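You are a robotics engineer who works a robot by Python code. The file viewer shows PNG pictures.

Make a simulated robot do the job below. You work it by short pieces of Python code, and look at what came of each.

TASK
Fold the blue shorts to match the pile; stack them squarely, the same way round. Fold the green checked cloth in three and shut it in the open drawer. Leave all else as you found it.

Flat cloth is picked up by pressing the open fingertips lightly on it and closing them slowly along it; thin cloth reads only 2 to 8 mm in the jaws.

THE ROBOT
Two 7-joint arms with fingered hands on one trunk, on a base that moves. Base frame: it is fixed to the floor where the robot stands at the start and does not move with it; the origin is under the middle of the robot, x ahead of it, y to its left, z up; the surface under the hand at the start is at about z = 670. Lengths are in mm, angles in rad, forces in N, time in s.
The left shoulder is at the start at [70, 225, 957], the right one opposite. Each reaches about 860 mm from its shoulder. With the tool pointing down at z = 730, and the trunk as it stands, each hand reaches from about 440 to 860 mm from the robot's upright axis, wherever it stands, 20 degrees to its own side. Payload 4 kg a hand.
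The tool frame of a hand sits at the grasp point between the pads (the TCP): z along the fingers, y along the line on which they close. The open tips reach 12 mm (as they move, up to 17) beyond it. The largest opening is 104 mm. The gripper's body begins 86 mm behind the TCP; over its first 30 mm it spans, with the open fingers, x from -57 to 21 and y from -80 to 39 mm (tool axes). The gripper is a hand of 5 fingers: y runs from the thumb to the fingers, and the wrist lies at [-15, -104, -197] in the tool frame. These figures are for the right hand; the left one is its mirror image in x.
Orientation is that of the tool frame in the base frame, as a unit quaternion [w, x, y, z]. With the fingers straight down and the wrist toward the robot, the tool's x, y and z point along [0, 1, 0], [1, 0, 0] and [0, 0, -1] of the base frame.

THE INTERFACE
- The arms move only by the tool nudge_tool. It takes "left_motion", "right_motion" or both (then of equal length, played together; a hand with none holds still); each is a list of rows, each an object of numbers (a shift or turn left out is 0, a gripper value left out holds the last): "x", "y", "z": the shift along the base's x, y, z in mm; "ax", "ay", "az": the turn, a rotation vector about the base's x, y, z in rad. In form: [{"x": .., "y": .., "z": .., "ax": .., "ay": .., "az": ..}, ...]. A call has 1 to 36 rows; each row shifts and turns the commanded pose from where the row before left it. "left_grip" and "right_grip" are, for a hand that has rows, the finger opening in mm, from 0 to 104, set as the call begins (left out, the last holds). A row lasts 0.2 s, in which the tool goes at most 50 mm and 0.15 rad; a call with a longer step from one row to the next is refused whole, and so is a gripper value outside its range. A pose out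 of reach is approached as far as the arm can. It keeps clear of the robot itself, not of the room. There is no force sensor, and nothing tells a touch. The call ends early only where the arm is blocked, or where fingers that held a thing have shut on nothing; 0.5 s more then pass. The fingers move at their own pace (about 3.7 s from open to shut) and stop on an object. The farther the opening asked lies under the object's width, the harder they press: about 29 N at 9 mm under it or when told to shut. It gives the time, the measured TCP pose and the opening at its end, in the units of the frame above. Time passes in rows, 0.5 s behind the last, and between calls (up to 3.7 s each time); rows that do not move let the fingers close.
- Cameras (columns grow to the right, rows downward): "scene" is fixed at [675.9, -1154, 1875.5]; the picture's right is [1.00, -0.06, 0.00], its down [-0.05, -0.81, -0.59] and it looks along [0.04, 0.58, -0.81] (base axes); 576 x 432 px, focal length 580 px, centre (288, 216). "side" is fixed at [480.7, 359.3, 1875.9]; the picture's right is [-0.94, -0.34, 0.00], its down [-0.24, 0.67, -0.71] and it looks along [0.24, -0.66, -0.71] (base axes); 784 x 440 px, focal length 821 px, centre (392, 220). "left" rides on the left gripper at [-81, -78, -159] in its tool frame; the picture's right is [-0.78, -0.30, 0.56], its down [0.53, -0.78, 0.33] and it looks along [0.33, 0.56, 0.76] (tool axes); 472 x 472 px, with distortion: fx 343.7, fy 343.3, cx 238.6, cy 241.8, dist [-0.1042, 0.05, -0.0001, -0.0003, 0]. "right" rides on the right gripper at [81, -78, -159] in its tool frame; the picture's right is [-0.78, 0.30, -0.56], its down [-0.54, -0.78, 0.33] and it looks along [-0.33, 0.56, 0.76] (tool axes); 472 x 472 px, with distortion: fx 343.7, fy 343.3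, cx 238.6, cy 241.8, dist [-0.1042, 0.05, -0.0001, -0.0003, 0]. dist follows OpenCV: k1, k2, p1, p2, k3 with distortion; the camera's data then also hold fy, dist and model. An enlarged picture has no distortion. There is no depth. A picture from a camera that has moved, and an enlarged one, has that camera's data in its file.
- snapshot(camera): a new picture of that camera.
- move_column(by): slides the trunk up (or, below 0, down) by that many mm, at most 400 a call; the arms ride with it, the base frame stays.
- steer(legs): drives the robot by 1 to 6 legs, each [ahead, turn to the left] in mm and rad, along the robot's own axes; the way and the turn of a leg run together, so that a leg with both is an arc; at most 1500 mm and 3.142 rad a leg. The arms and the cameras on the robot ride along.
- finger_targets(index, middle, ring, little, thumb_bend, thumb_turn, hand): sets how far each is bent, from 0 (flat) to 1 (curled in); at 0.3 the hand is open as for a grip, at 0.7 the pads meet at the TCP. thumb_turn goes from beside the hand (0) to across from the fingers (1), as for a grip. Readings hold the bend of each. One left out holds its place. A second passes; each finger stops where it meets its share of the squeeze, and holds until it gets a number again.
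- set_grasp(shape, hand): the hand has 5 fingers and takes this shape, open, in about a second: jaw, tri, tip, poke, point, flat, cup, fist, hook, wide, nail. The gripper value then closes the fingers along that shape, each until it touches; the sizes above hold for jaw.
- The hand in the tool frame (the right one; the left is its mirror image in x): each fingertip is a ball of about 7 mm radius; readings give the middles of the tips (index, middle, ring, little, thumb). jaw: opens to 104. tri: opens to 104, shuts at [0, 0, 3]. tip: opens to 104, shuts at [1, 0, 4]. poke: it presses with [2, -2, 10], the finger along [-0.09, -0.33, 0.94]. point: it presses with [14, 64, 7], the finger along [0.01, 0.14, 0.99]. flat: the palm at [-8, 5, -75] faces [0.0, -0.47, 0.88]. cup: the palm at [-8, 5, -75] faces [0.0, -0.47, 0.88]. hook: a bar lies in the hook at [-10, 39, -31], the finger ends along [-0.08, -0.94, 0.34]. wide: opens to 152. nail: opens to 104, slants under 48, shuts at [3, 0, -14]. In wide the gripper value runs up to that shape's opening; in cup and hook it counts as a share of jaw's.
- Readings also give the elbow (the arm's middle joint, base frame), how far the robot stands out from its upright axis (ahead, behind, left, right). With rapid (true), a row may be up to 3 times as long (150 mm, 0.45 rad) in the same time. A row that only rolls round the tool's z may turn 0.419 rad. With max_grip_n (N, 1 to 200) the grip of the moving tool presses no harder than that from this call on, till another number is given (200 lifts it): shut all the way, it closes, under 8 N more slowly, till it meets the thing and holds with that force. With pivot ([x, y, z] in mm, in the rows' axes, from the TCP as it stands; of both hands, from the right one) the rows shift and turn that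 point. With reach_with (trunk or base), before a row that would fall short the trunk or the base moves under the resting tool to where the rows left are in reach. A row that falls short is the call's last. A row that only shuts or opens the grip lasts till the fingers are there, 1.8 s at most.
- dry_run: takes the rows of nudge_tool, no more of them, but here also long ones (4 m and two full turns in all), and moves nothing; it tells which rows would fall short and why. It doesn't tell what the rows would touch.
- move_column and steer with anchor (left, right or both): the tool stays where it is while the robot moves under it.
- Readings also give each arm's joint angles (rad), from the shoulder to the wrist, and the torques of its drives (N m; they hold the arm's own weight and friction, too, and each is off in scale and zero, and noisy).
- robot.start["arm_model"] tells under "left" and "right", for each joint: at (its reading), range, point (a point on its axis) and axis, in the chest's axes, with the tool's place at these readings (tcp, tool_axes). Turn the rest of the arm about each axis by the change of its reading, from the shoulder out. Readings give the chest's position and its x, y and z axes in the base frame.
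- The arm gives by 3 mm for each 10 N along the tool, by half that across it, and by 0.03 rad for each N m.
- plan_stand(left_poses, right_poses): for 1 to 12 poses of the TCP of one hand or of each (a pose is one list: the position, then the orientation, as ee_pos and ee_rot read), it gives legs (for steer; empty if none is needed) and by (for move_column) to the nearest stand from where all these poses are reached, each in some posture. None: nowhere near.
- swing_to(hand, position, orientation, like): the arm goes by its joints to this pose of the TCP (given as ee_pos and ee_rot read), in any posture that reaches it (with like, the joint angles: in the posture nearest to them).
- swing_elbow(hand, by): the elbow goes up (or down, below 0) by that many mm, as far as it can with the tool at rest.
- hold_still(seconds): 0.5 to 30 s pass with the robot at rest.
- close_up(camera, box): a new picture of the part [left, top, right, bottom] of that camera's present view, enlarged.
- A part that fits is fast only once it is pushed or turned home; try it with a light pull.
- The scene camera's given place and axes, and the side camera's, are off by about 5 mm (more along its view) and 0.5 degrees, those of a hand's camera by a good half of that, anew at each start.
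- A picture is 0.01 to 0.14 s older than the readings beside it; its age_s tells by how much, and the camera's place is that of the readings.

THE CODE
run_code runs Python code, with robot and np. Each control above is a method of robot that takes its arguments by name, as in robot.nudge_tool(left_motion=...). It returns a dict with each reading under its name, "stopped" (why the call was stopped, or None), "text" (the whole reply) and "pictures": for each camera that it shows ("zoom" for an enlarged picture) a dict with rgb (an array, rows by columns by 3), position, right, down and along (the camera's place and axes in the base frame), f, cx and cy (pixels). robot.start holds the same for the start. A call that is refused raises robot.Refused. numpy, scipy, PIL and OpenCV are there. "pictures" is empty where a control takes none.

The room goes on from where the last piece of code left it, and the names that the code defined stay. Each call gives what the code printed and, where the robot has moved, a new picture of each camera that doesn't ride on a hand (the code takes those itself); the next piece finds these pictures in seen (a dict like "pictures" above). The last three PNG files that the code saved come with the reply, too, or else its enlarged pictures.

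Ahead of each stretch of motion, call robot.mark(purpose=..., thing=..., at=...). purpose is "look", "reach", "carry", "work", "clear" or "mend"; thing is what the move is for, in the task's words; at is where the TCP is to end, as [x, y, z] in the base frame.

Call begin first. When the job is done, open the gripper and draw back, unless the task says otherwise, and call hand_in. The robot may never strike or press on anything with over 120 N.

Request:
begin()

```text
The code runs in /workdir/runs/start0.
time_s: 0.0
left_ee_pos: [621.7, 27.4, 953.1]
left_ee_rot: [0.001, 0.707, 0.707, -0.001]
left_gripper_width: 103.7
left_shape: jaw
left_bend: [0.3, 0.3, 0.3, 0.3, 0.3, 0.97]
left_fingertips: [[-6.1, 58.0, 3.2], [11.2, 59.6, 4.2], [27.9, 61.0, -0.3], [42.6, 56.8, -19.2], [-0.4, -58.1, 1.9]]
left_joint angles: [1.719, 0.257, -1.169, 1.377, 1.044, -1.709, 0.986]
left_joint torques: [13.69, -0.25, 7.63, 0.49, -0.45, 0.62, 0.03]
left_elbow: [389.0, 290.0, 1013.0]
right_ee_pos: [425.8, -328.5, 995.7]
right_ee_rot: [-0.001, 0.706, 0.708, 0.001]
right_gripper_width: 103.7
right_shape: jaw
right_bend: [0.3, 0.3, 0.3, 0.3, 0.3, 0.97]
right_fingertips: [[6.7, 58.7, 3.4], [-11.1, 59.3, 4.0], [-27.5, 59.5, -0.4], [-42.8, 56.8, -18.9], [0.2, -59.0, 2.5]]
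right_joint angles: [0.133, 2.086, 0.393, 2.059, 1.901, -1.216, 0.658]
right_joint torques: [6.29, 10.27, 5.06, -5.09, -0.45, 0.59, 0.09]
right_elbow: [66.0, -509.0, 1128.0]
trunk travel left (down, up): [-452.0, 488.0]
robot x, y, heading: [-0.1, 0.6, 0.003]
stands out: [700.0, 270.0, 370.0, 590.0]
chest position: [0.2, -0.3, 957.4]
chest axes: [[1.0, 0.0, -0.0002], [0.0, 1.0, 0.0001], [0.0002, -0.0001, 1.0]]
at 0 s; pictures: scene, side
```

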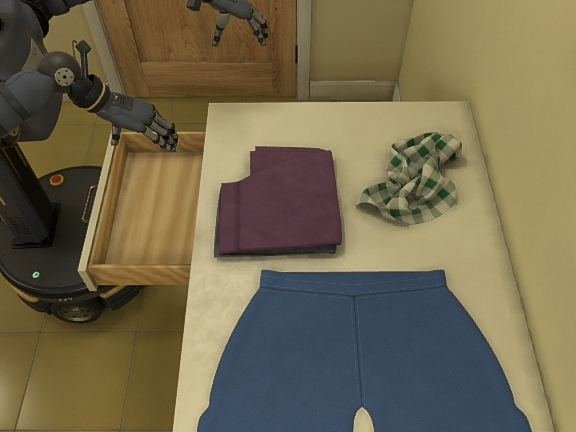

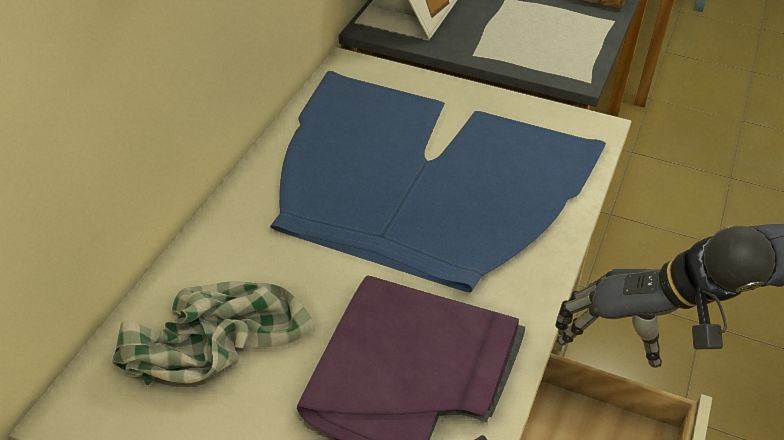

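```python
import json
from PIL import Image
st=robot.start
print([k for k in st])
for c,p in st['pictures'].items():
    print(c,{k:(v if k!='rgb' else v.shape) for k,v in p.items()})
print(st['arm_model'])
a=robot.close_up(camera='scene',box=[190,120,370,280])
print(a['text'])
print({k:(v if k!='rgb' else v.shape) for k,v in a['pictures']['zoom'].items()})
b=robot.close_up(camera='side',box=[280,260,560,440])
c=robot.close_up(camera='scene',box=[340,110,490,240])
```

```text
['stopped', 'text', 'time_s', 'left_ee_pos', 'left_ee_rot', 'left_gripper_width', 'left_shape', 'left_bend', 'left_fingertips', 'left_joint angles', 'left_joint torques', 'left_elbow', 'right_ee_pos', 'right_ee_rot', 'right_gripper_width', 'right_shape', 'right_bend', 'right_fingertips', 'right_joint angles', 'right_joint torques', 'right_elbow', 'trunk travel left (down, up)', 'robot x, y, heading', 'stands out', 'chest position', 'chest axes', 'pictures', 'arm_model']
scene {'position': array([  675.9, -1154. ,  1875.5]), 'right': array([ 0.998 , -0.0638,  0.    ]), 'down': array([-0.0517, -0.8092, -0.5853]), 'along': array([ 0.0373,  0.5841, -0.8108]), 'f': 580.3, 'cx': 288.0, 'cy': 216.0, 'age_s': 0.037, 'rgb': (432, 576, 3)}
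right {'position': array([ 347. , -248. , 1154.6]), 'right': array([ 0.2964, -0.7767,  0.5557]), 'down': array([-0.7764, -0.5348, -0.3334]), 'along': array([ 0.5562, -0.3326, -0.7617]), 'f': 343.7, 'cx': 238.6, 'cy': 241.8, 'fy': 343.3, 'dist': array([-1.042e-01,  5.000e-02, -1.000e-04, -3.000e-04,  0.000e+00]), 'model': 'radial', 'age_s': 0.025, 'rgb': (472, 472, 3)}
left {'position': array([ 543.2,  -53.5, 1112.3]), 'right': array([-0.2972, -0.7763, -0.5558]), 'down': array([-0.7755,  0.5359, -0.3339]), 'along': array([ 0.557 ,  0.3318, -0.7613]), 'f': 343.7, 'cx': 238.6, 'cy': 241.8, 'fy': 343.3, 'dist': array([-1.042e-01,  5.000e-02, -1.000e-04, -3.000e-04,  0.000e+00]), 'model': 'radial', 'age_s': 0.034, 'rgb': (472, 472, 3)}
side {'position': array([ 480.7,  359.3, 1875.9]), 'right': array([-0.9411, -0.3381,  0.    ]), 'down': array([-0.2396,  0.667 , -0.7055]), 'along': array([ 0.2385, -0.664 , -0.7087]), 'f': 821.1, 'cx': 392.0, 'cy': 220.0, 'age_s': 0.035, 'rgb': (440, 784, 3)}
{'left': {'at': [1.71828, 0.25569, -1.16955, 1.37741, 1.04441, -1.70815, 0.98646], 'range': [[-1.15192, 2.96706], [-0.40143, 2.56563], [-2.56563, 2.56563], [0.03491, 2.51327], [-2.86234, 2.86234], [-2.00713, 2.00713], [-3.00197, 3.00197]], 'point': [[69.8, 155.1, 0.1], [69.8, 225.1, 0.0], [164.6, 250.2, 14.1], [389.1, 290.8, 55.4], [442.3, 217.3, 100.3], [516.8, 43.3, 193.1], [549.9, 43.2, 149.2]], 'axis': [[0.0, -1.0, 0.0001], [-0.1471, 0.0001, 0.9891], [-0.957, -0.2529, -0.1423], [0.2332, -0.378, -0.8959], [-0.3535, 0.8254, -0.4402], [-0.6661, -0.5526, -0.501], [-0.6022, 0.002, 0.7983]], 'slides': [False, False, False, False, False, False, False], 'tcp': [621.3, 27.8, -4.1], 'tool_axes': [[0.0003, 1.0, -0.0023], [1.0, -0.0003, 0.0005], [0.0005, -0.0023, -1.0]]}, 'right': {'at': [0.13177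, 2.08602, 0.39287, 2.05949, 1.90049, -1.2158, 0.65799], 'range': [[-1.15192, 2.96706], [-0.40143, 2.56563], [-2.56563, 2.56563], [0.03491, 2.51327], [-2.86234, 2.86234], [-2.00713, 2.00713], [-3.00197, 3.00197]], 'point': [[69.8, -154.9, 0.1], [69.8, -224.9, 0.1], [63.4, -311.0, 48.5], [65.9, -508.2, 170.4], [152.3, -464.8, 200.1], [321.0, -343.5, 235.8], [354.1, -343.4, 191.9]], 'axis': [[0.0, -1.0, 0.0001], [-0.9913, 0.0, -0.1316], [-0.0648, -0.8701, 0.4886], [-0.4853, 0.4553, 0.7464], [0.8003, 0.5751, 0.1695], [0.4902, -0.7904, 0.3672], [0.6018, 0.0022, -0.7987]], 'slides': [False, False, False, False, False, False, False], 'tcp': [425.4, -328.1, 38.6], 'tool_axes': [[-0.0023, 1.0, 0.001], [1.0, 0.0023, 0.0], [0.0, 0.001, -1.0]]}}
2.70 times; it has an f, cx and cy of its own
{'position': array([  675.9, -1154. ,  1875.5]), 'right': array([ 0.998 , -0.0638,  0.    ]), 'down': array([-0.0517, -0.8092, -0.5853]), 'along': array([ 0.0373,  0.5841, -0.8108]), 'f': 1566.7, 'cx': 309.6, 'cy': 259.2, 'age_s': 0.037, 'rgb': (432, 576, 3)}
at 0 s; pictures: 002_zoom.png, 003_zoom.png, 004_zoom.png
```

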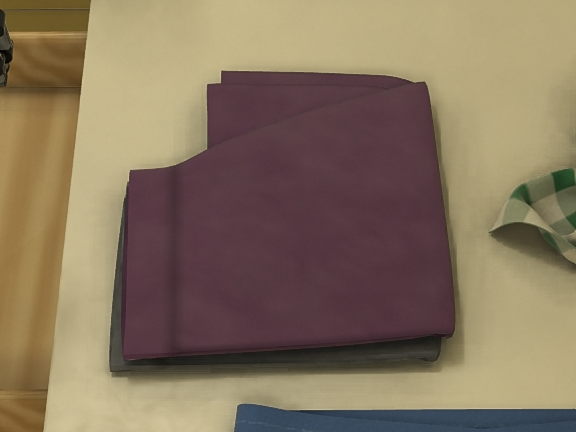

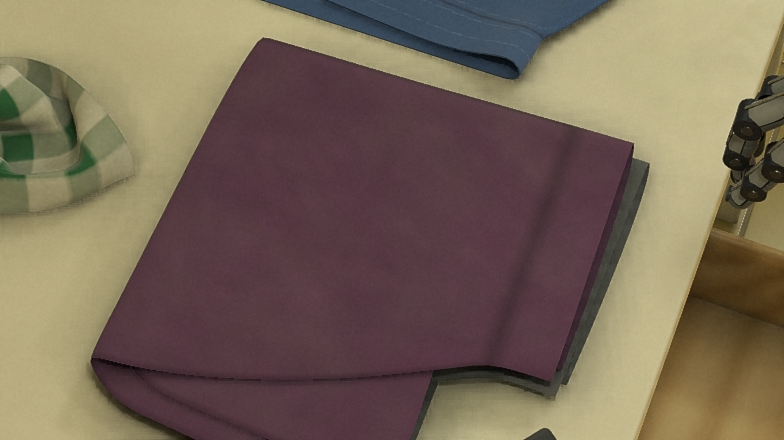

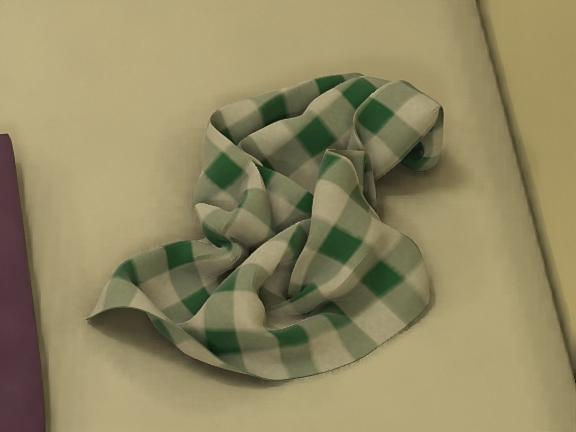

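```python
import cv2
from PIL import Image, ImageDraw
from scipy.spatial.transform import Rotation as Rot
def ray(p,u,v):
    if 'dist' in p and p.get('dist') is not None:
        K=np.array([[p['f'],0,p['cx']],[0,p.get('fy',p['f']),p['cy']],[0,0,1]])
        x,y=cv2.undistortPoints(np.array([[[u,v]]],float),K,np.array(p['dist']))[0,0]
    else:
        x=(u-p['cx'])/p['f']; y=(v-p['cy'])/p['f']
    d=np.array(p['right'])*x+np.array(p['down'])*y+np.array(p['along'])
    return np.array(p['position'],float),d/np.linalg.norm(d)
def bp(p,u,v,z):
    o,d=ray(p,u,v); return o+d*(z-o[2])/d[2]
def proj(p,P):
    P=np.atleast_2d(np.array(P,float))-np.array(p['position'])
    X=P@np.array(p['right']);Y=P@np.array(p['down']);Z=P@np.array(p['along'])
    Z=np.where(Z<1,np.nan,Z)
    x=X/Z;y=Y/Z
    if 'dist' in p and p.get('dist') is not None:
        k1,k2,p1,p2,k3=p['dist'];r2=x*x+y*y
        r=1+k1*r2+k2*r2*r2+k3*r2**3
        x,y=x*r+2*p1*x*y+p2*(r2+2*x*x),y*r+p1*(r2+2*y*y)+2*p2*x*y
    return np.stack([p['cx']+p['f']*x,p['cy']+p.get('fy',p['f'])*y],1)
def tri(*obs):
    A=np.zeros((3,3));b=np.zeros(3);rs=[]
    for p,u,v in obs:
        o,d=ray(p,u,v);M=np.eye(3)-np.outer(d,d);A+=M;b+=M@o;rs.append((o,M))
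    P=np.linalg.solve(A,b)
    return P.round(1),[round(float(np.linalg.norm(M@(P-o))),1) for o,M in rs]
def topdown(p,z,xr,yr,s=1.0,grid=50):
    # image: up = +x, left = +y
    ys=np.arange(yr[1],yr[0],-1/s); xs=np.arange(xr[1],xr[0],-1/s)
    Y,X=np.meshgrid(ys,xs)
    uv=proj(p,np.stack([X.ravel(),Y.ravel(),np.full(X.size,z)],1)).reshape(X.shape+(2,)).astype(np.float32)
    uv=np.nan_to_num(uv,nan=-100)
    im=cv2.remap(np.ascontiguousarray(p['rgb']),uv[...,0],uv[...,1],cv2.INTER_CUBIC)
    im=Image.fromarray(im).convert('RGB')
    if grid:
        d=ImageDraw.Draw(im,'RGBA')
        for x in range(int(np.ceil(xr[0]/grid)*grid),int(xr[1])+1,grid):
            r=(xr[1]-x)*s; d.line([(0,r),(im.width,r)],fill=(255,255,255,55)); d.text((2,r-11),str(x),fill=(255,255,0,255))
        for y in range(int(np.ceil(yr[0]/grid)*grid),int(yr[1])+1,grid):
            c=(yr[1]-y)*s; d.line([(c,0),(c,im.height)],fill=(255,255,255,55)); d.text((c+2,2),str(y),fill=(255,255,0,255))
    return im
S=st['pictures']['scene'];D=st['pictures']['side']
print('waist far',tri((S,444,270),(D,271,226)))
print('waist near',tri((S,261,270),(D,471,292)))
print('crotch',tri((S,362,407),(D,430,160)))
print('pile corner',tri((S,342,244),(D,367,276)))
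print('pile corner',tri((S,219,254),(D,518,318)))
print('cloth corner',tri((S,356,205),(D,314,320)))
topdown(S,670,(250,1250),(-1250,250),0.8,100).save('a.png')
topdown(D,670,(250,1250),(-1350,150),0.8,100).save('b.png')
Image.fromarray(np.hstack([st['pictures']['left']['rgb'],st['pictures']['right']['rgb']])).save('c.png')
```

```text
waist far (array([1043.4, -550. ,  811.1]), [2.4, 2.4])
waist near (array([ 657.6, -523.7,  809.4]), [1.2, 1.2])
crotch (array([ 829.6, -825.1,  807.6]), [3.4, 3.4])
pile corner (array([ 831.5, -482.4,  828.8]), [3.7, 3.7])
pile corner (array([ 569.2, -486. ,  822.3]), [1.5, 1.5])
cloth corner (array([ 879.4, -372.8,  819.5]), [1.5, 1.5])
at 0 s; pictures: a.png, b.png, c.png
```

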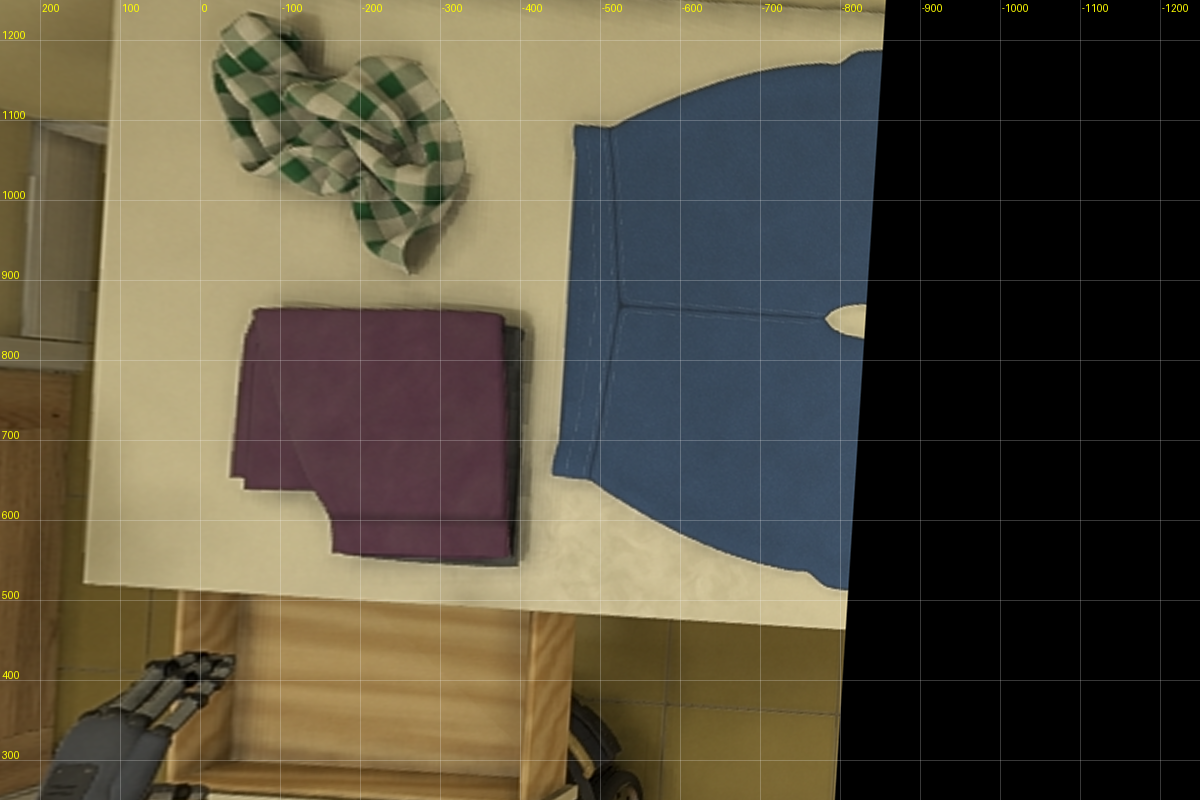

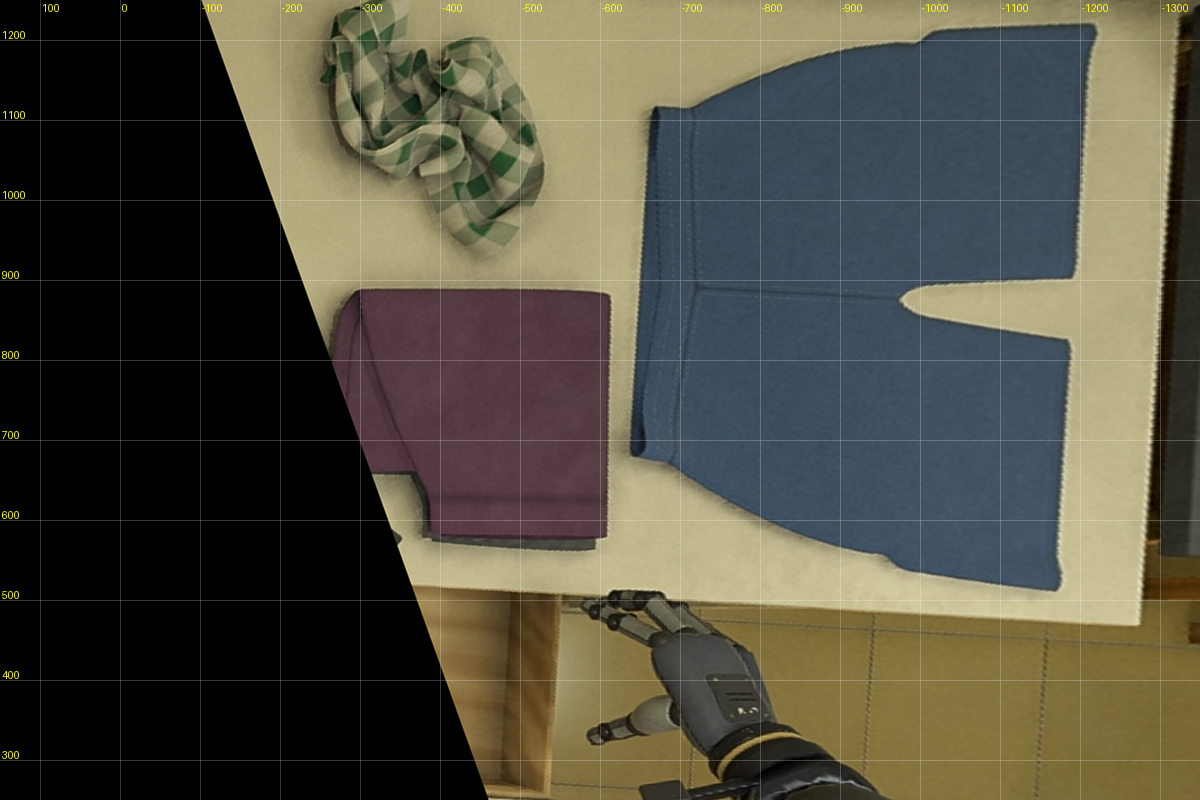

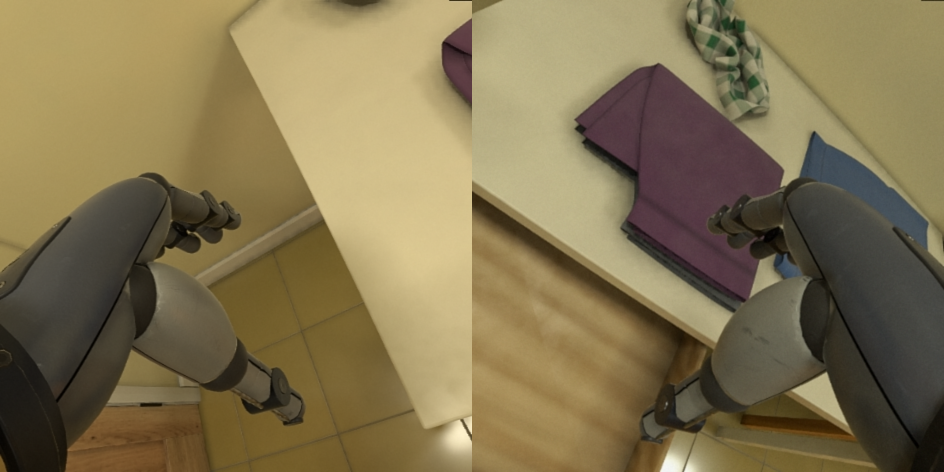

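```python
topdown(S,805,(200,1250),(-1200,100),0.9,100).save('a.png')
topdown(D,805,(200,1250),(-1200,100),0.9,100).save('b.png')
z1=robot.close_up(camera='right',box=[90,50,330,320])
Image.fromarray(z1['pictures']['zoom']['rgb']).resize((944,944),Image.LANCZOS).save('c.png')
R0=st['pictures']['right'];L0=st['pictures']['left']
print('table corner near-left',tri((S,208.5,102.5),(L0,426,428)))
print('table corner far-left',tri((S,467,100.5),(L0,231,29)))
```

```text
table corner near-left (array([534.9,  -7.6, 812.5]), [4.6, 4.6])
table corner far-left (array([1219.3,  -40.8,  788.2]), [17.2, 17.2])
at 0 s; pictures: a.png, b.png, c.png
```

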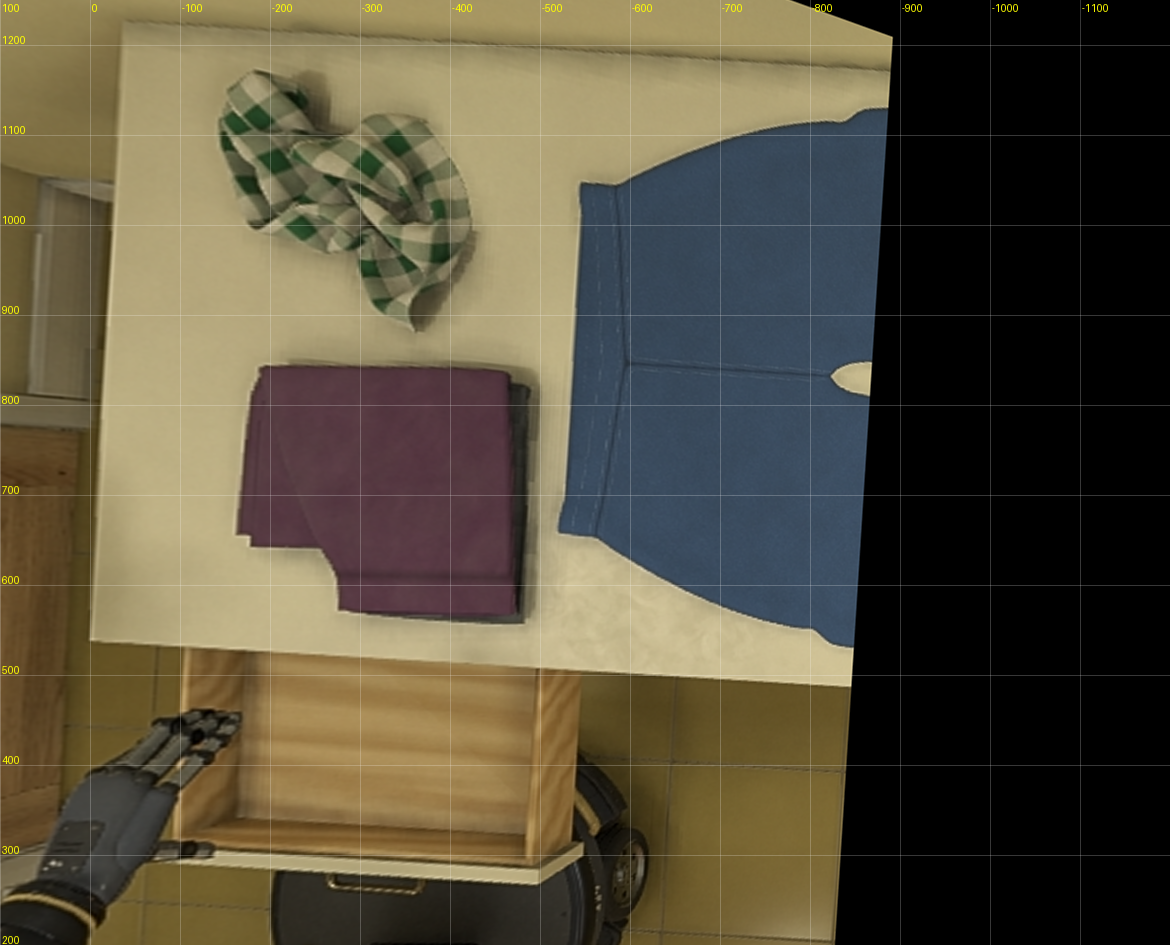

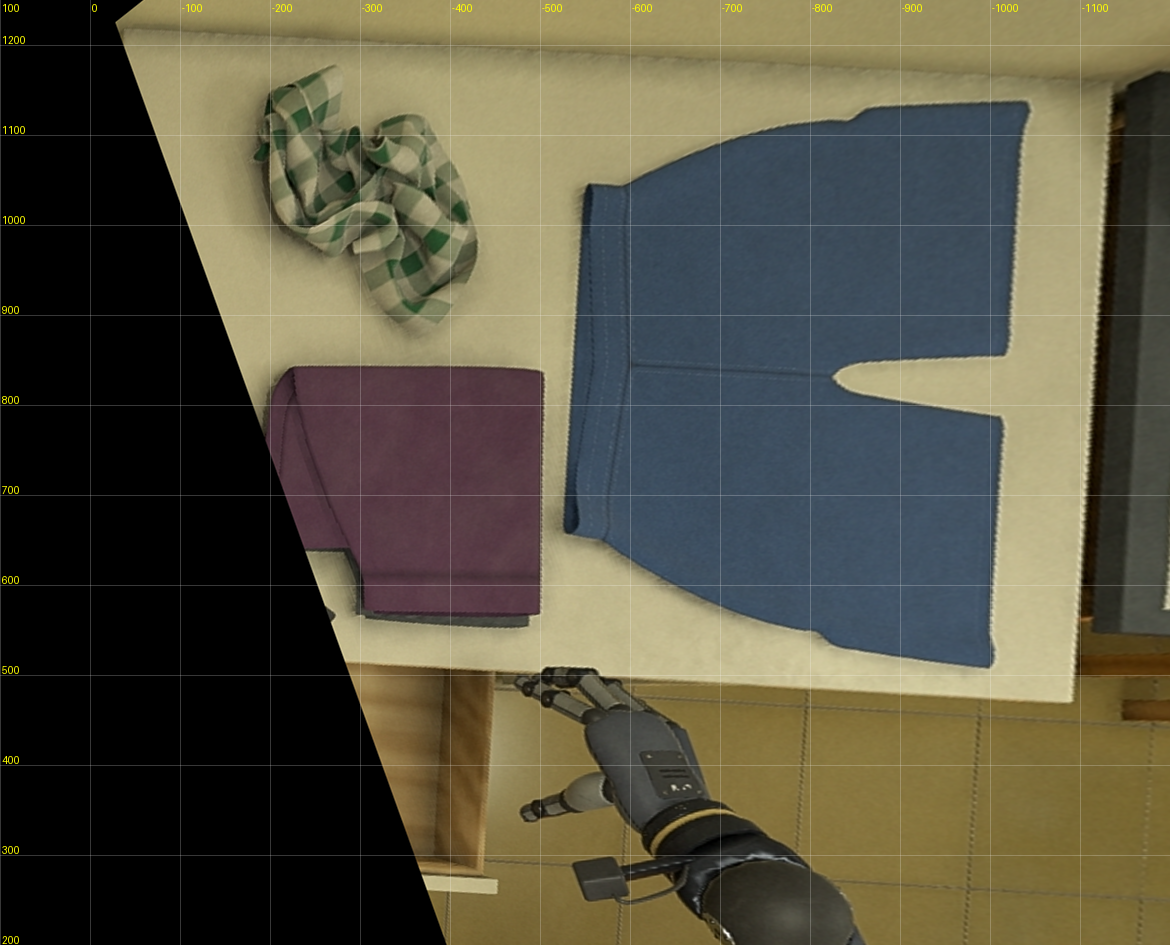

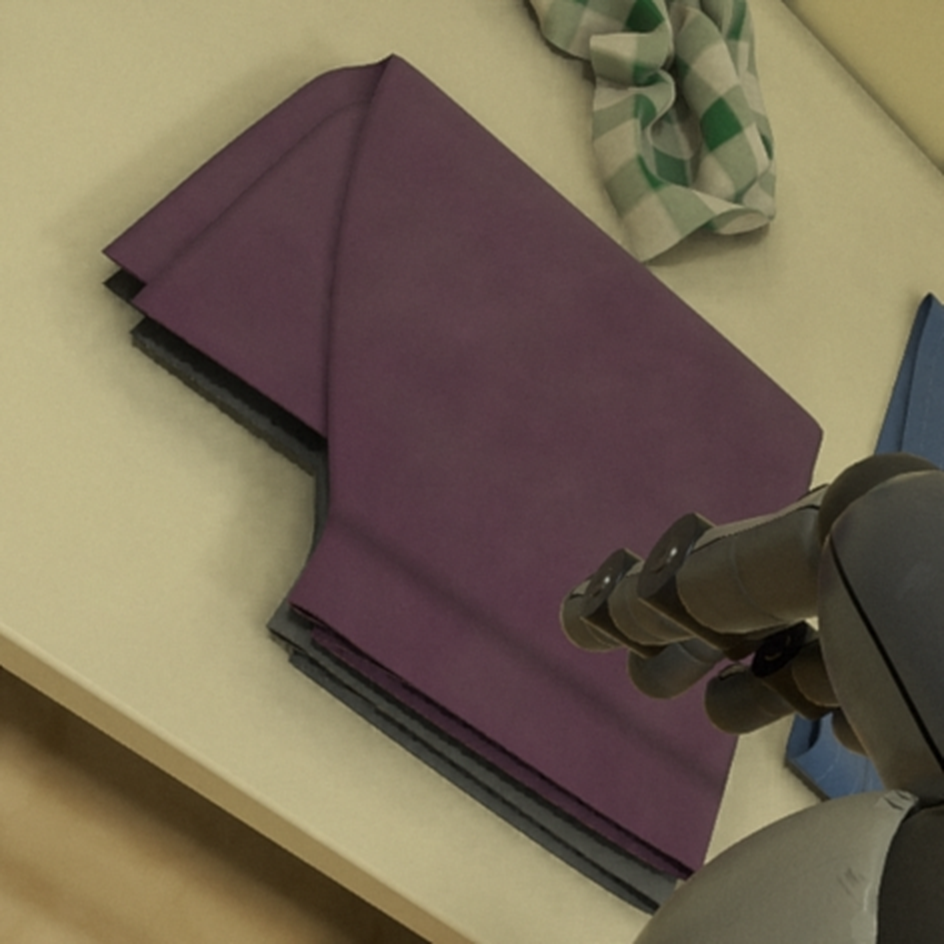

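```python
def zoom(cam,box,name=None,scale=1.5):
    p=robot.close_up(camera=cam,box=box)['pictures']['zoom']
    if name:
        im=Image.fromarray(p['rgb']); im.resize((int(im.width*scale),int(im.height*scale)),Image.LANCZOS).save(name)
    return p
def gam(rgb,g=0.6): return (255*(rgb/255.)**g).astype(np.uint8)
ps=[zoom('scene',[205,205,301,277]),zoom('scene',[270,205,366,277]),zoom('scene',[205,135,301,207]),zoom('scene',[270,135,366,207])]
Image.fromarray(gam(np.vstack([np.hstack([ps[2]['rgb'],ps[3]['rgb']]),np.hstack([ps[0]['rgb'],ps[1]['rgb']])]))).save('a.png')
ps=[zoom('side',[285,367,415,440]),zoom('side',[410,367,540,440])]
Image.fromarray(gam(np.vstack([ps[0]['rgb'],ps[1]['rgb']]))).save('b.png')
pz=zoom('scene',[0,110,280,320],'c.png',2)
```

```text
at 0 s; pictures: a.png, b.png, c.png
```

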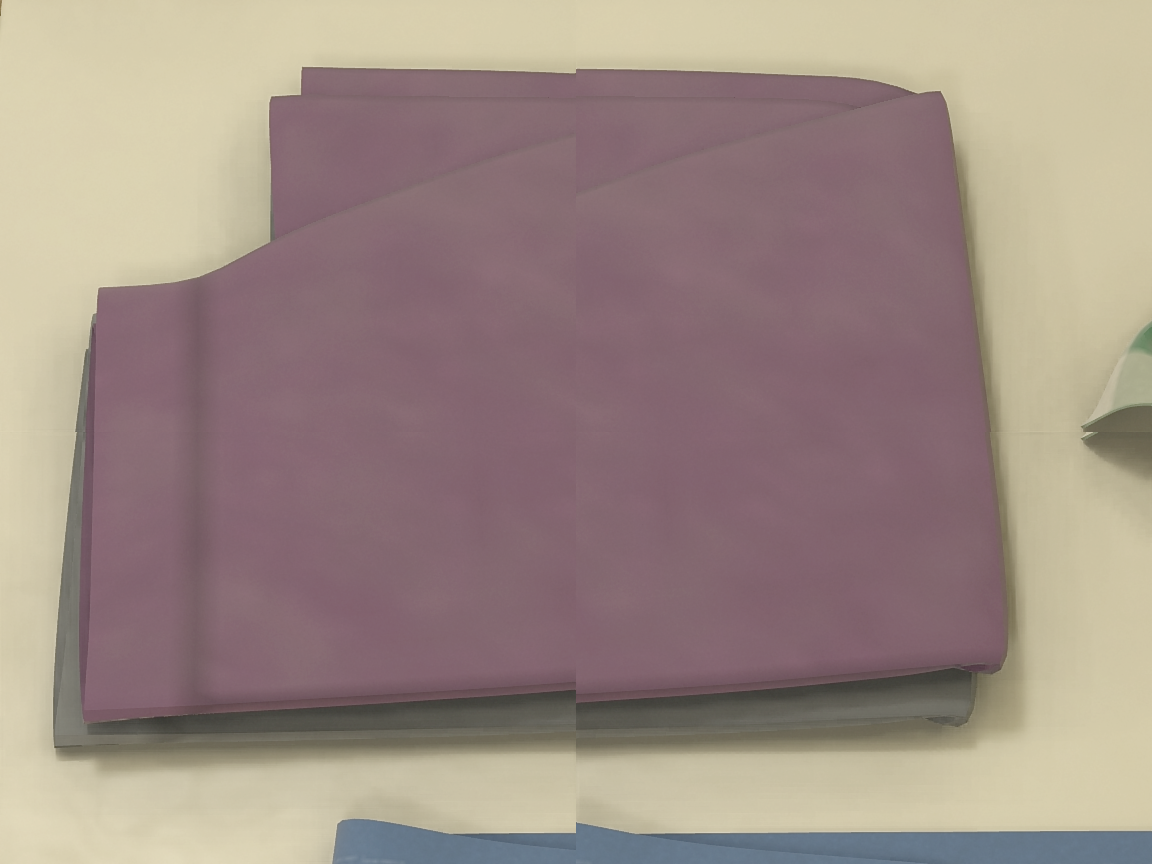

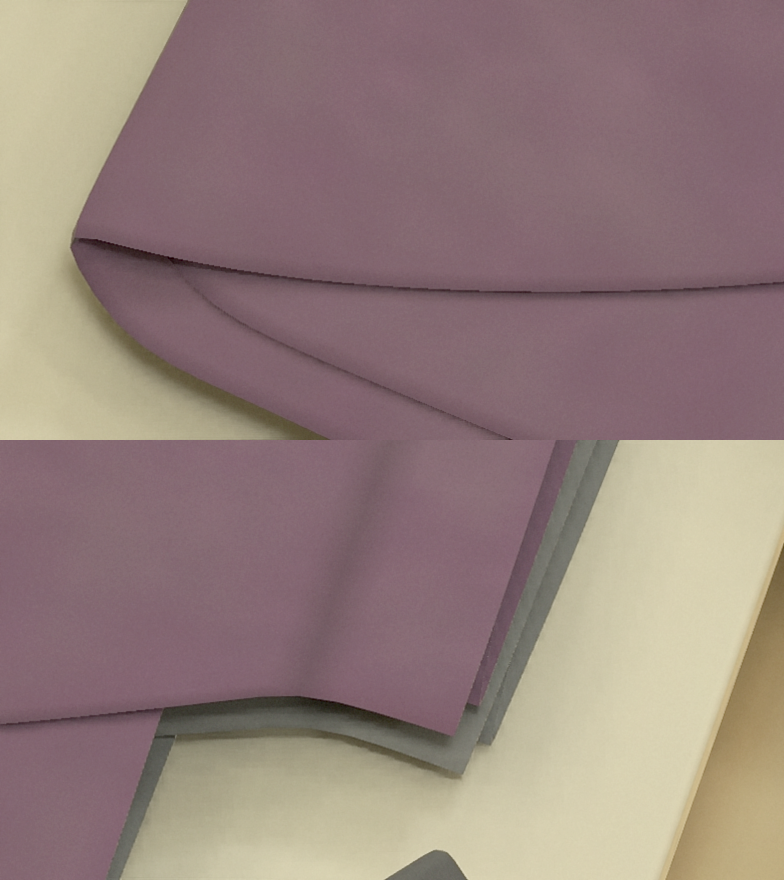

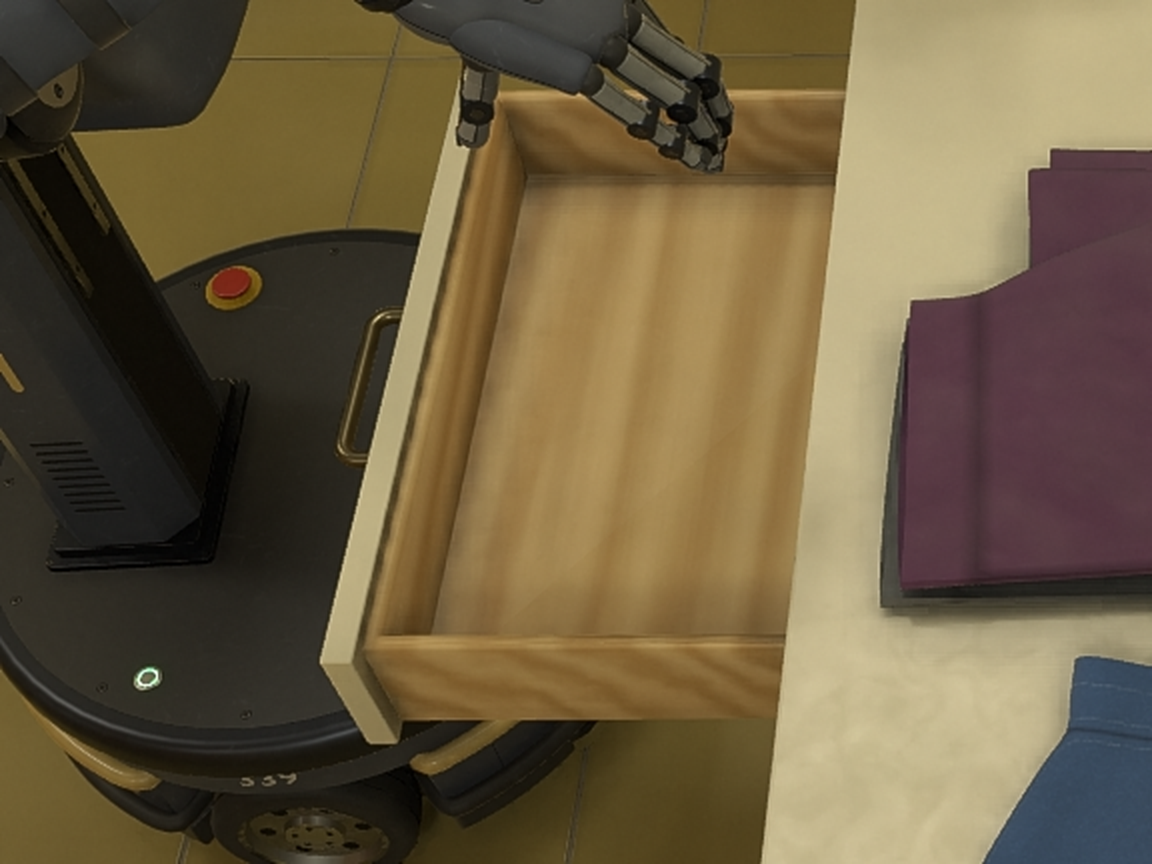

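```python
p1=zoom('right',[140,300,400,472],None)
Image.fromarray(gam(p1['rgb'])).resize((944,944),Image.LANCZOS).save('a.png')
p2=zoom('side',[500,0,784,200],None)
Image.fromarray(gam(p2['rgb'])).resize((1176,660),Image.LANCZOS).save('b.png')
p3=zoom('side',[500,280,784,440],None)
Image.fromarray(gam(p3['rgb'])).resize((1176,660),Image.LANCZOS).save('c.png')
# drawer
def z2(p,u,v,s): return (p,(u+.5)/s-.5,(v+.5)/s-.5)
for nm,(u,v) in dict(floor_nl=(526,177),floor_fl=(834,177)).items(): print(nm,bp(*z2(pz,u,v,2),670).round())
```

```text
floor_nl [300. -41. 670.]
floor_fl [508. -54. 670.]
at 0 s; pictures: a.png, b.png, c.png
```

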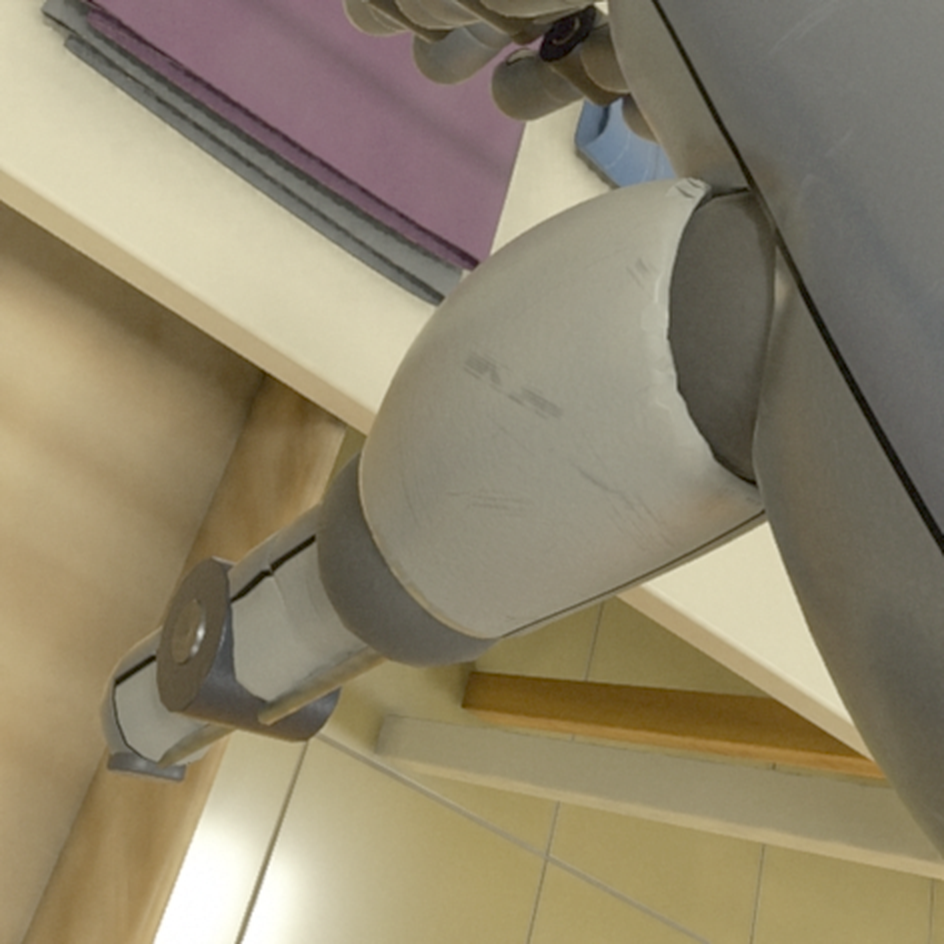

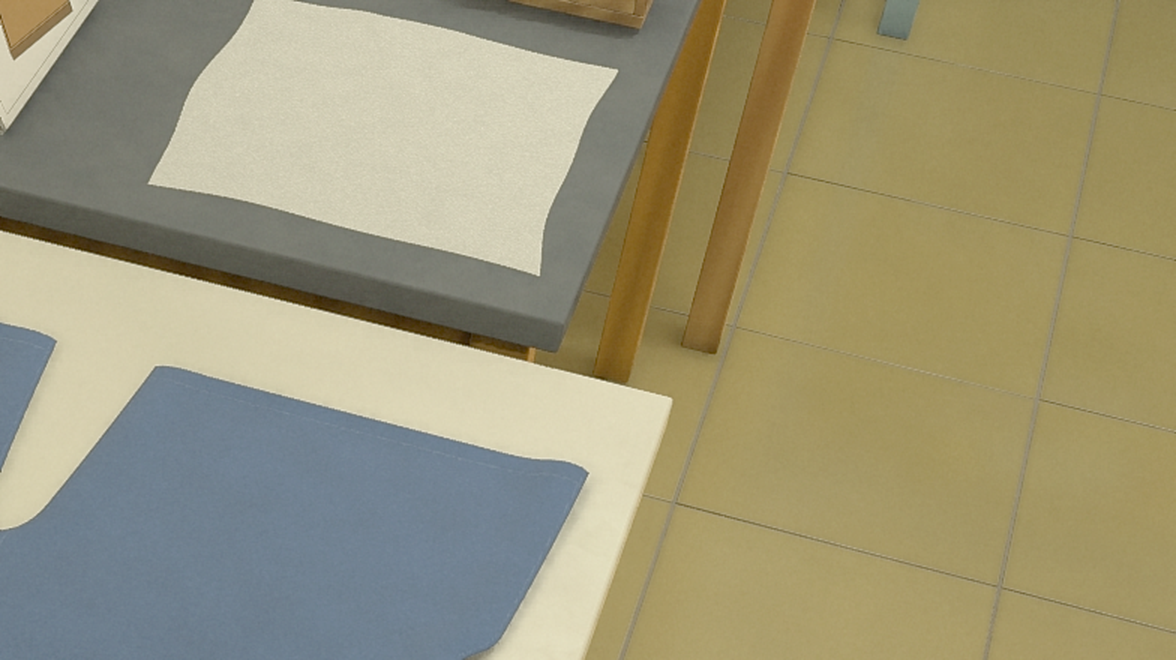

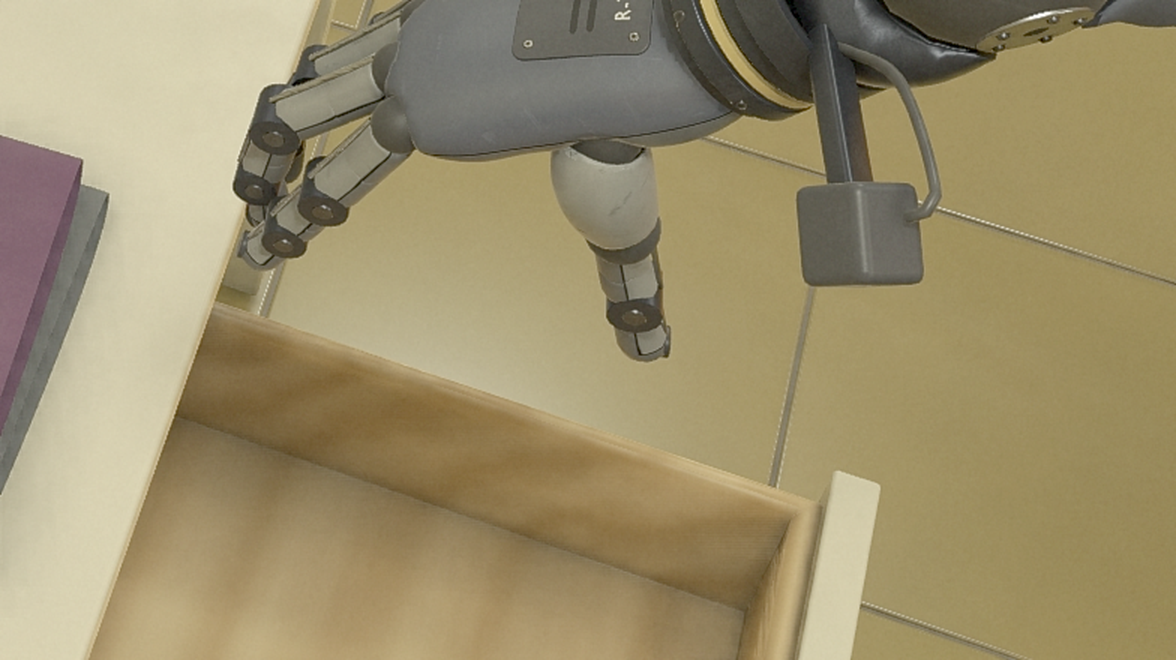

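```python
from scipy.optimize import least_squares
from scipy.spatial.transform import Slerp
AM=st['arm_model']
RD=np.array([[0,1,0],[1,0,0],[0,0,-1.]]).T
def ori(yaw=0,lean=0,roll=0):
    # degrees; lean>0: fingers point forward along the yaw direction; roll about that direction
    return Rot.from_euler('z',yaw,degrees=True)*Rot.from_euler('x',roll,degrees=True)*Rot.from_euler('y',-lean,degrees=True)*Rot.from_matrix(RD)
def q2r(q): return Rot.from_quat([q[1],q[2],q[3],q[0]])
def r2q(r): q=r.as_quat(); return [float(q[3]),float(q[0]),float(q[1]),float(q[2])]
def rodr(a,t):
    K=np.array([[0,-a[2],a[1]],[a[2],0,-a[0]],[-a[1],a[0],0]]);return np.eye(3)+np.sin(t)*K+(1-np.cos(t))*K@K
def fk(h,q):
    m=AM[h];R=np.eye(3);t=np.zeros(3);pts=[]
    for i in range(7):
        a=np.array(m['axis'][i]);a/=np.linalg.norm(a);p=np.array(m['point'][i])
        pts.append(R@p+t)
        Ri=rodr(a,q[i]-m['at'][i]); t=R@(p-Ri@p)+t; R=R@Ri
    return R@np.array(m['tcp'])+t, R@np.array(m['tool_axes']).T, np.array(pts)
def ik(h,P,Rw,stand,cz,q0=None):
    Rb=Rot.from_euler('z',stand[2]).as_matrix()
    p=Rb.T@(np.array(P,float)-[stand[0],stand[1],cz]);R=Rb.T@Rw.as_matrix()
    rg=np.array(AM[h]['range']);mid=rg.mean(1);hw=(rg[:,1]-rg[:,0])/2
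    q0=np.array(AM[h]['at'] if q0 is None else q0)
    def f(q):
        a,b,_=fk(h,q)
        return np.r_[a-p,200*Rot.from_matrix(b@R.T).as_rotvec(),1.0*((q-mid)/hw)**3]
    r=least_squares(f,np.clip(q0,rg[:,0]+.06,rg[:,1]-.06),bounds=(rg[:,0]+.05,rg[:,1]-.05),max_nfev=60)
    pts=fk(h,r.x)[2]@Rb.T+[stand[0],stand[1],cz]
    return r.x,np.linalg.norm(r.fun[:6]),pts
def row(dp,dr): return dict(x=float(dp[0]),y=float(dp[1]),z=float(dp[2]),ax=float(dr[0]),ay=float(dr[1]),az=float(dr[2]))
NOW=dict(st)
def virt(stand,cz,**wp):
    # dry run of world waypoints as if the robot stood at 'stand' with chest height cz
    cur=NOW['robot x, y, heading'];c0=NOW['chest position'][2]
    Rr=Rot.from_euler('z',cur[2]-stand[2]);kw={}
    for h,l in wp.items():
        p=np.array(NOW[h+'_ee_pos']);r=q2r(NOW[h+'_ee_rot']);rows=[]
        for P,Rw in l:
            P2=Rr.apply(np.array(P,float)-[stand[0],stand[1],cz])+[cur[0],cur[1],c0];R2=Rr*Rw
            rows.append(row(P2-p,(R2*r.inv()).as_rotvec()));p,r=P2,R2
        kw[h+'_motion']=rows
    return robot.dry_run(**kw)
Rw=[((540,-980,900),ori(-3)),((535,-980,815),ori(-3)),((465,-976,830),ori(-3)),((750,-990,1100),ori(-3)),((1040,-1005,825),ori(-3))]
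Lw=[((680,-550,900),ori(-3)),((680,-550,815),ori(-3)),((610,-546,830),ori(-3)),((775,-555,980),ori(-3)),((945,-563,825),ori(-3))]
for stand in [(200,-740,-.06),(260,-740,-.06),(300,-700,-.06)]:
  for cz in (1100,1200,1300):
    r=virt(stand,cz,left=Lw,right=Rw)
    print(stand,cz,r['text'][:600])
```

```text
(200, -740, -0.06) 1100 left hand would fall short: row 3 (row 3: joint 4 at its end (1 is at the shoulder); short by 4.0 mm and 0.0 rad; another posture of the arm reaches the last pose; with reach_with the robot looks for a place from which the rows are in reach)
right hand would fall short: row 1, 2, 3, 4, 5 (row 1: joint 4 at its end (1 is at the shoulder); short by 113.0 mm and 0.0 rad; no clear posture reaches the last pose from here; it does with the base 100.0 mm ahead and 0.0 to the left; with reach_with the robot looks for a place from which the rows are in reach)
left fingertips at the last pose, as now be
(200, -740, -0.06) 1200 right hand would fall short: row 1, 2, 3, 4, 5 (row 1: joint 4 at its end (1 is at the shoulder); short by 183.0 mm and 0.0 rad; no clear posture reaches the last pose from here; it does with the base 100.0 mm ahead and 0.0 to the left and the trunk moved by -150.0; with reach_with the robot looks for a place from which the rows are in reach)
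left fingertips at the last pose, as now bent (base frame): [[790.0, 219.0, 580.0], [791.0, 236.0, 579.0], [792.0, 253.0, 583.0], [789.0, 268.0, 602.0], [673.0, 224.0, 581.0]]
right fingertips at the last pose, as now bent (base frame): [[913.0, -204.0, 5
(200, -740, -0.06) 1300 right hand would fall short: row 1, 2, 3, 4, 5 (row 1: joint 4 at its end (1 is at the shoulder); short by 259.0 mm and 0.0 rad; no clear posture reaches the last pose from here; it does with the base 100.0 mm ahead and 0.0 to the left and the trunk moved by -150.0; with reach_with the robot looks for a place from which the rows are in reach)
left fingertips at the last pose, as now bent (base frame): [[790.0, 219.0, 480.0], [791.0, 236.0, 479.0], [792.0, 253.0, 483.0], [789.0, 268.0, 502.0], [673.0, 224.0, 481.0]]
right fingertips at the last pose, as now bent (base frame): [[913.0, -204.0, 4
(260, -740, -0.06) 1100 left hand would fall short: row 1, 3, 4 (row 1: joint 4 at its end (1 is at the shoulder); short by 7.0 mm and 0.0 rad; another posture of the arm reaches the last pose; with reach_with the robot looks for a place from which the rows are in reach)
right hand would fall short: row 1, 2, 3, 4, 5 (row 1: joint 4 at its end (1 is at the shoulder); short by 155.0 mm and 0.0 rad; another posture of the arm reaches the last pose; with reach_with the robot looks for a place from which the rows are in reach)
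left fingertips at the last pose, as now bent (base frame): [[730.0, 215.0, 680.0], [731.0, 232
(260, -740, -0.06) 1200 right hand would fall short: row 1, 2, 3, 4, 5 (row 1: joint 4 at its end (1 is at the shoulder); short by 228.0 mm and 0.0 rad; the last pose is in reach with the trunk moved by -50.0 mm; with reach_with the robot looks for a place from which the rows are in reach)
left fingertips at the last pose, as now bent (base frame): [[730.0, 215.0, 580.0], [731.0, 232.0, 579.0], [732.0, 249.0, 583.0], [729.0, 264.0, 602.0], [613.0, 220.0, 581.0]]
right fingertips at the last pose, as now bent (base frame): [[853.0, -208.0, 580.0], [854.0, -225.0, 579.0], [854.0, -242.0, 583.0], [852.0, -257.0, 602.0],
(260, -740, -0.06) 1300 right hand would fall short: row 1, 2, 3, 4, 5 (row 1: joint 4 at its end (1 is at the shoulder); short by 306.0 mm and 0.0 rad; the last pose is in reach with the trunk moved by -150.0 mm; with reach_with the robot looks for a place from which the rows are in reach)
left fingertips at the last pose, as now bent (base frame): [[730.0, 215.0, 480.0], [731.0, 232.0, 479.0], [732.0, 249.0, 483.0], [729.0, 264.0, 502.0], [613.0, 220.0, 481.0]]
right fingertips at the last pose, as now bent (base frame): [[853.0, -208.0, 480.0], [854.0, -225.0, 479.0], [854.0, -242.0, 483.0], [852.0, -257.0, 502.0]
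(300, -700, -0.06) 1100 left hand would fall short: row 1, 2, 3, 4 (row 1: joint 4 at its end (1 is at the shoulder); short by 47.0 mm and 0.0 rad; another posture of the arm reaches the last pose; with reach_with the robot looks for a place from which the rows are in reach)
right hand would fall short: row 1, 2, 3, 4, 5 (row 1: joint 4 at its end (1 is at the shoulder); short by 166.0 mm and 0.0 rad; another posture of the arm reaches the last pose; with reach_with the robot looks for a place from which the rows are in reach)
left fingertips at the last pose, as now bent (base frame): [[693.0, 173.0, 680.0], [694.0,
(300, -700, -0.06) 1200 left hand would fall short: row 1, 3, 4 (row 1: joint 4 at its end (1 is at the shoulder); short by 36.0 mm and 0.0 rad; another posture of the arm reaches the last pose; with reach_with the robot looks for a place from which the rows are in reach)
right hand would fall short: row 1, 2, 3, 4 (row 1: joint 4 at its end (1 is at the shoulder); short by 239.0 mm and 0.0 rad; another posture of the arm reaches the last pose; with reach_with the robot looks for a place from which the rows are in reach)
left fingertips at the last pose, as now bent (base frame): [[693.0, 173.0, 580.0], [694.0, 190.0
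(300, -700, -0.06) 1300 right hand would fall short: row 1, 2, 3, 4, 5 (row 1: joint 4 at its end (1 is at the shoulder); short by 318.0 mm and 0.0 rad; the last pose is in reach with the trunk moved by -50.0 mm; with reach_with the robot looks for a place from which the rows are in reach)
left fingertips at the last pose, as now bent (base frame): [[693.0, 173.0, 480.0], [694.0, 190.0, 479.0], [695.0, 207.0, 483.0], [691.0, 222.0, 502.0], [576.0, 177.0, 481.0]]
right fingertips at the last pose, as now bent (base frame): [[815.0, -250.0, 480.0], [817.0, -267.0, 479.0], [817.0, -284.0, 483.0], [815.0, -299.0, 502.0],
at 0 s; pictures: scene, side
```

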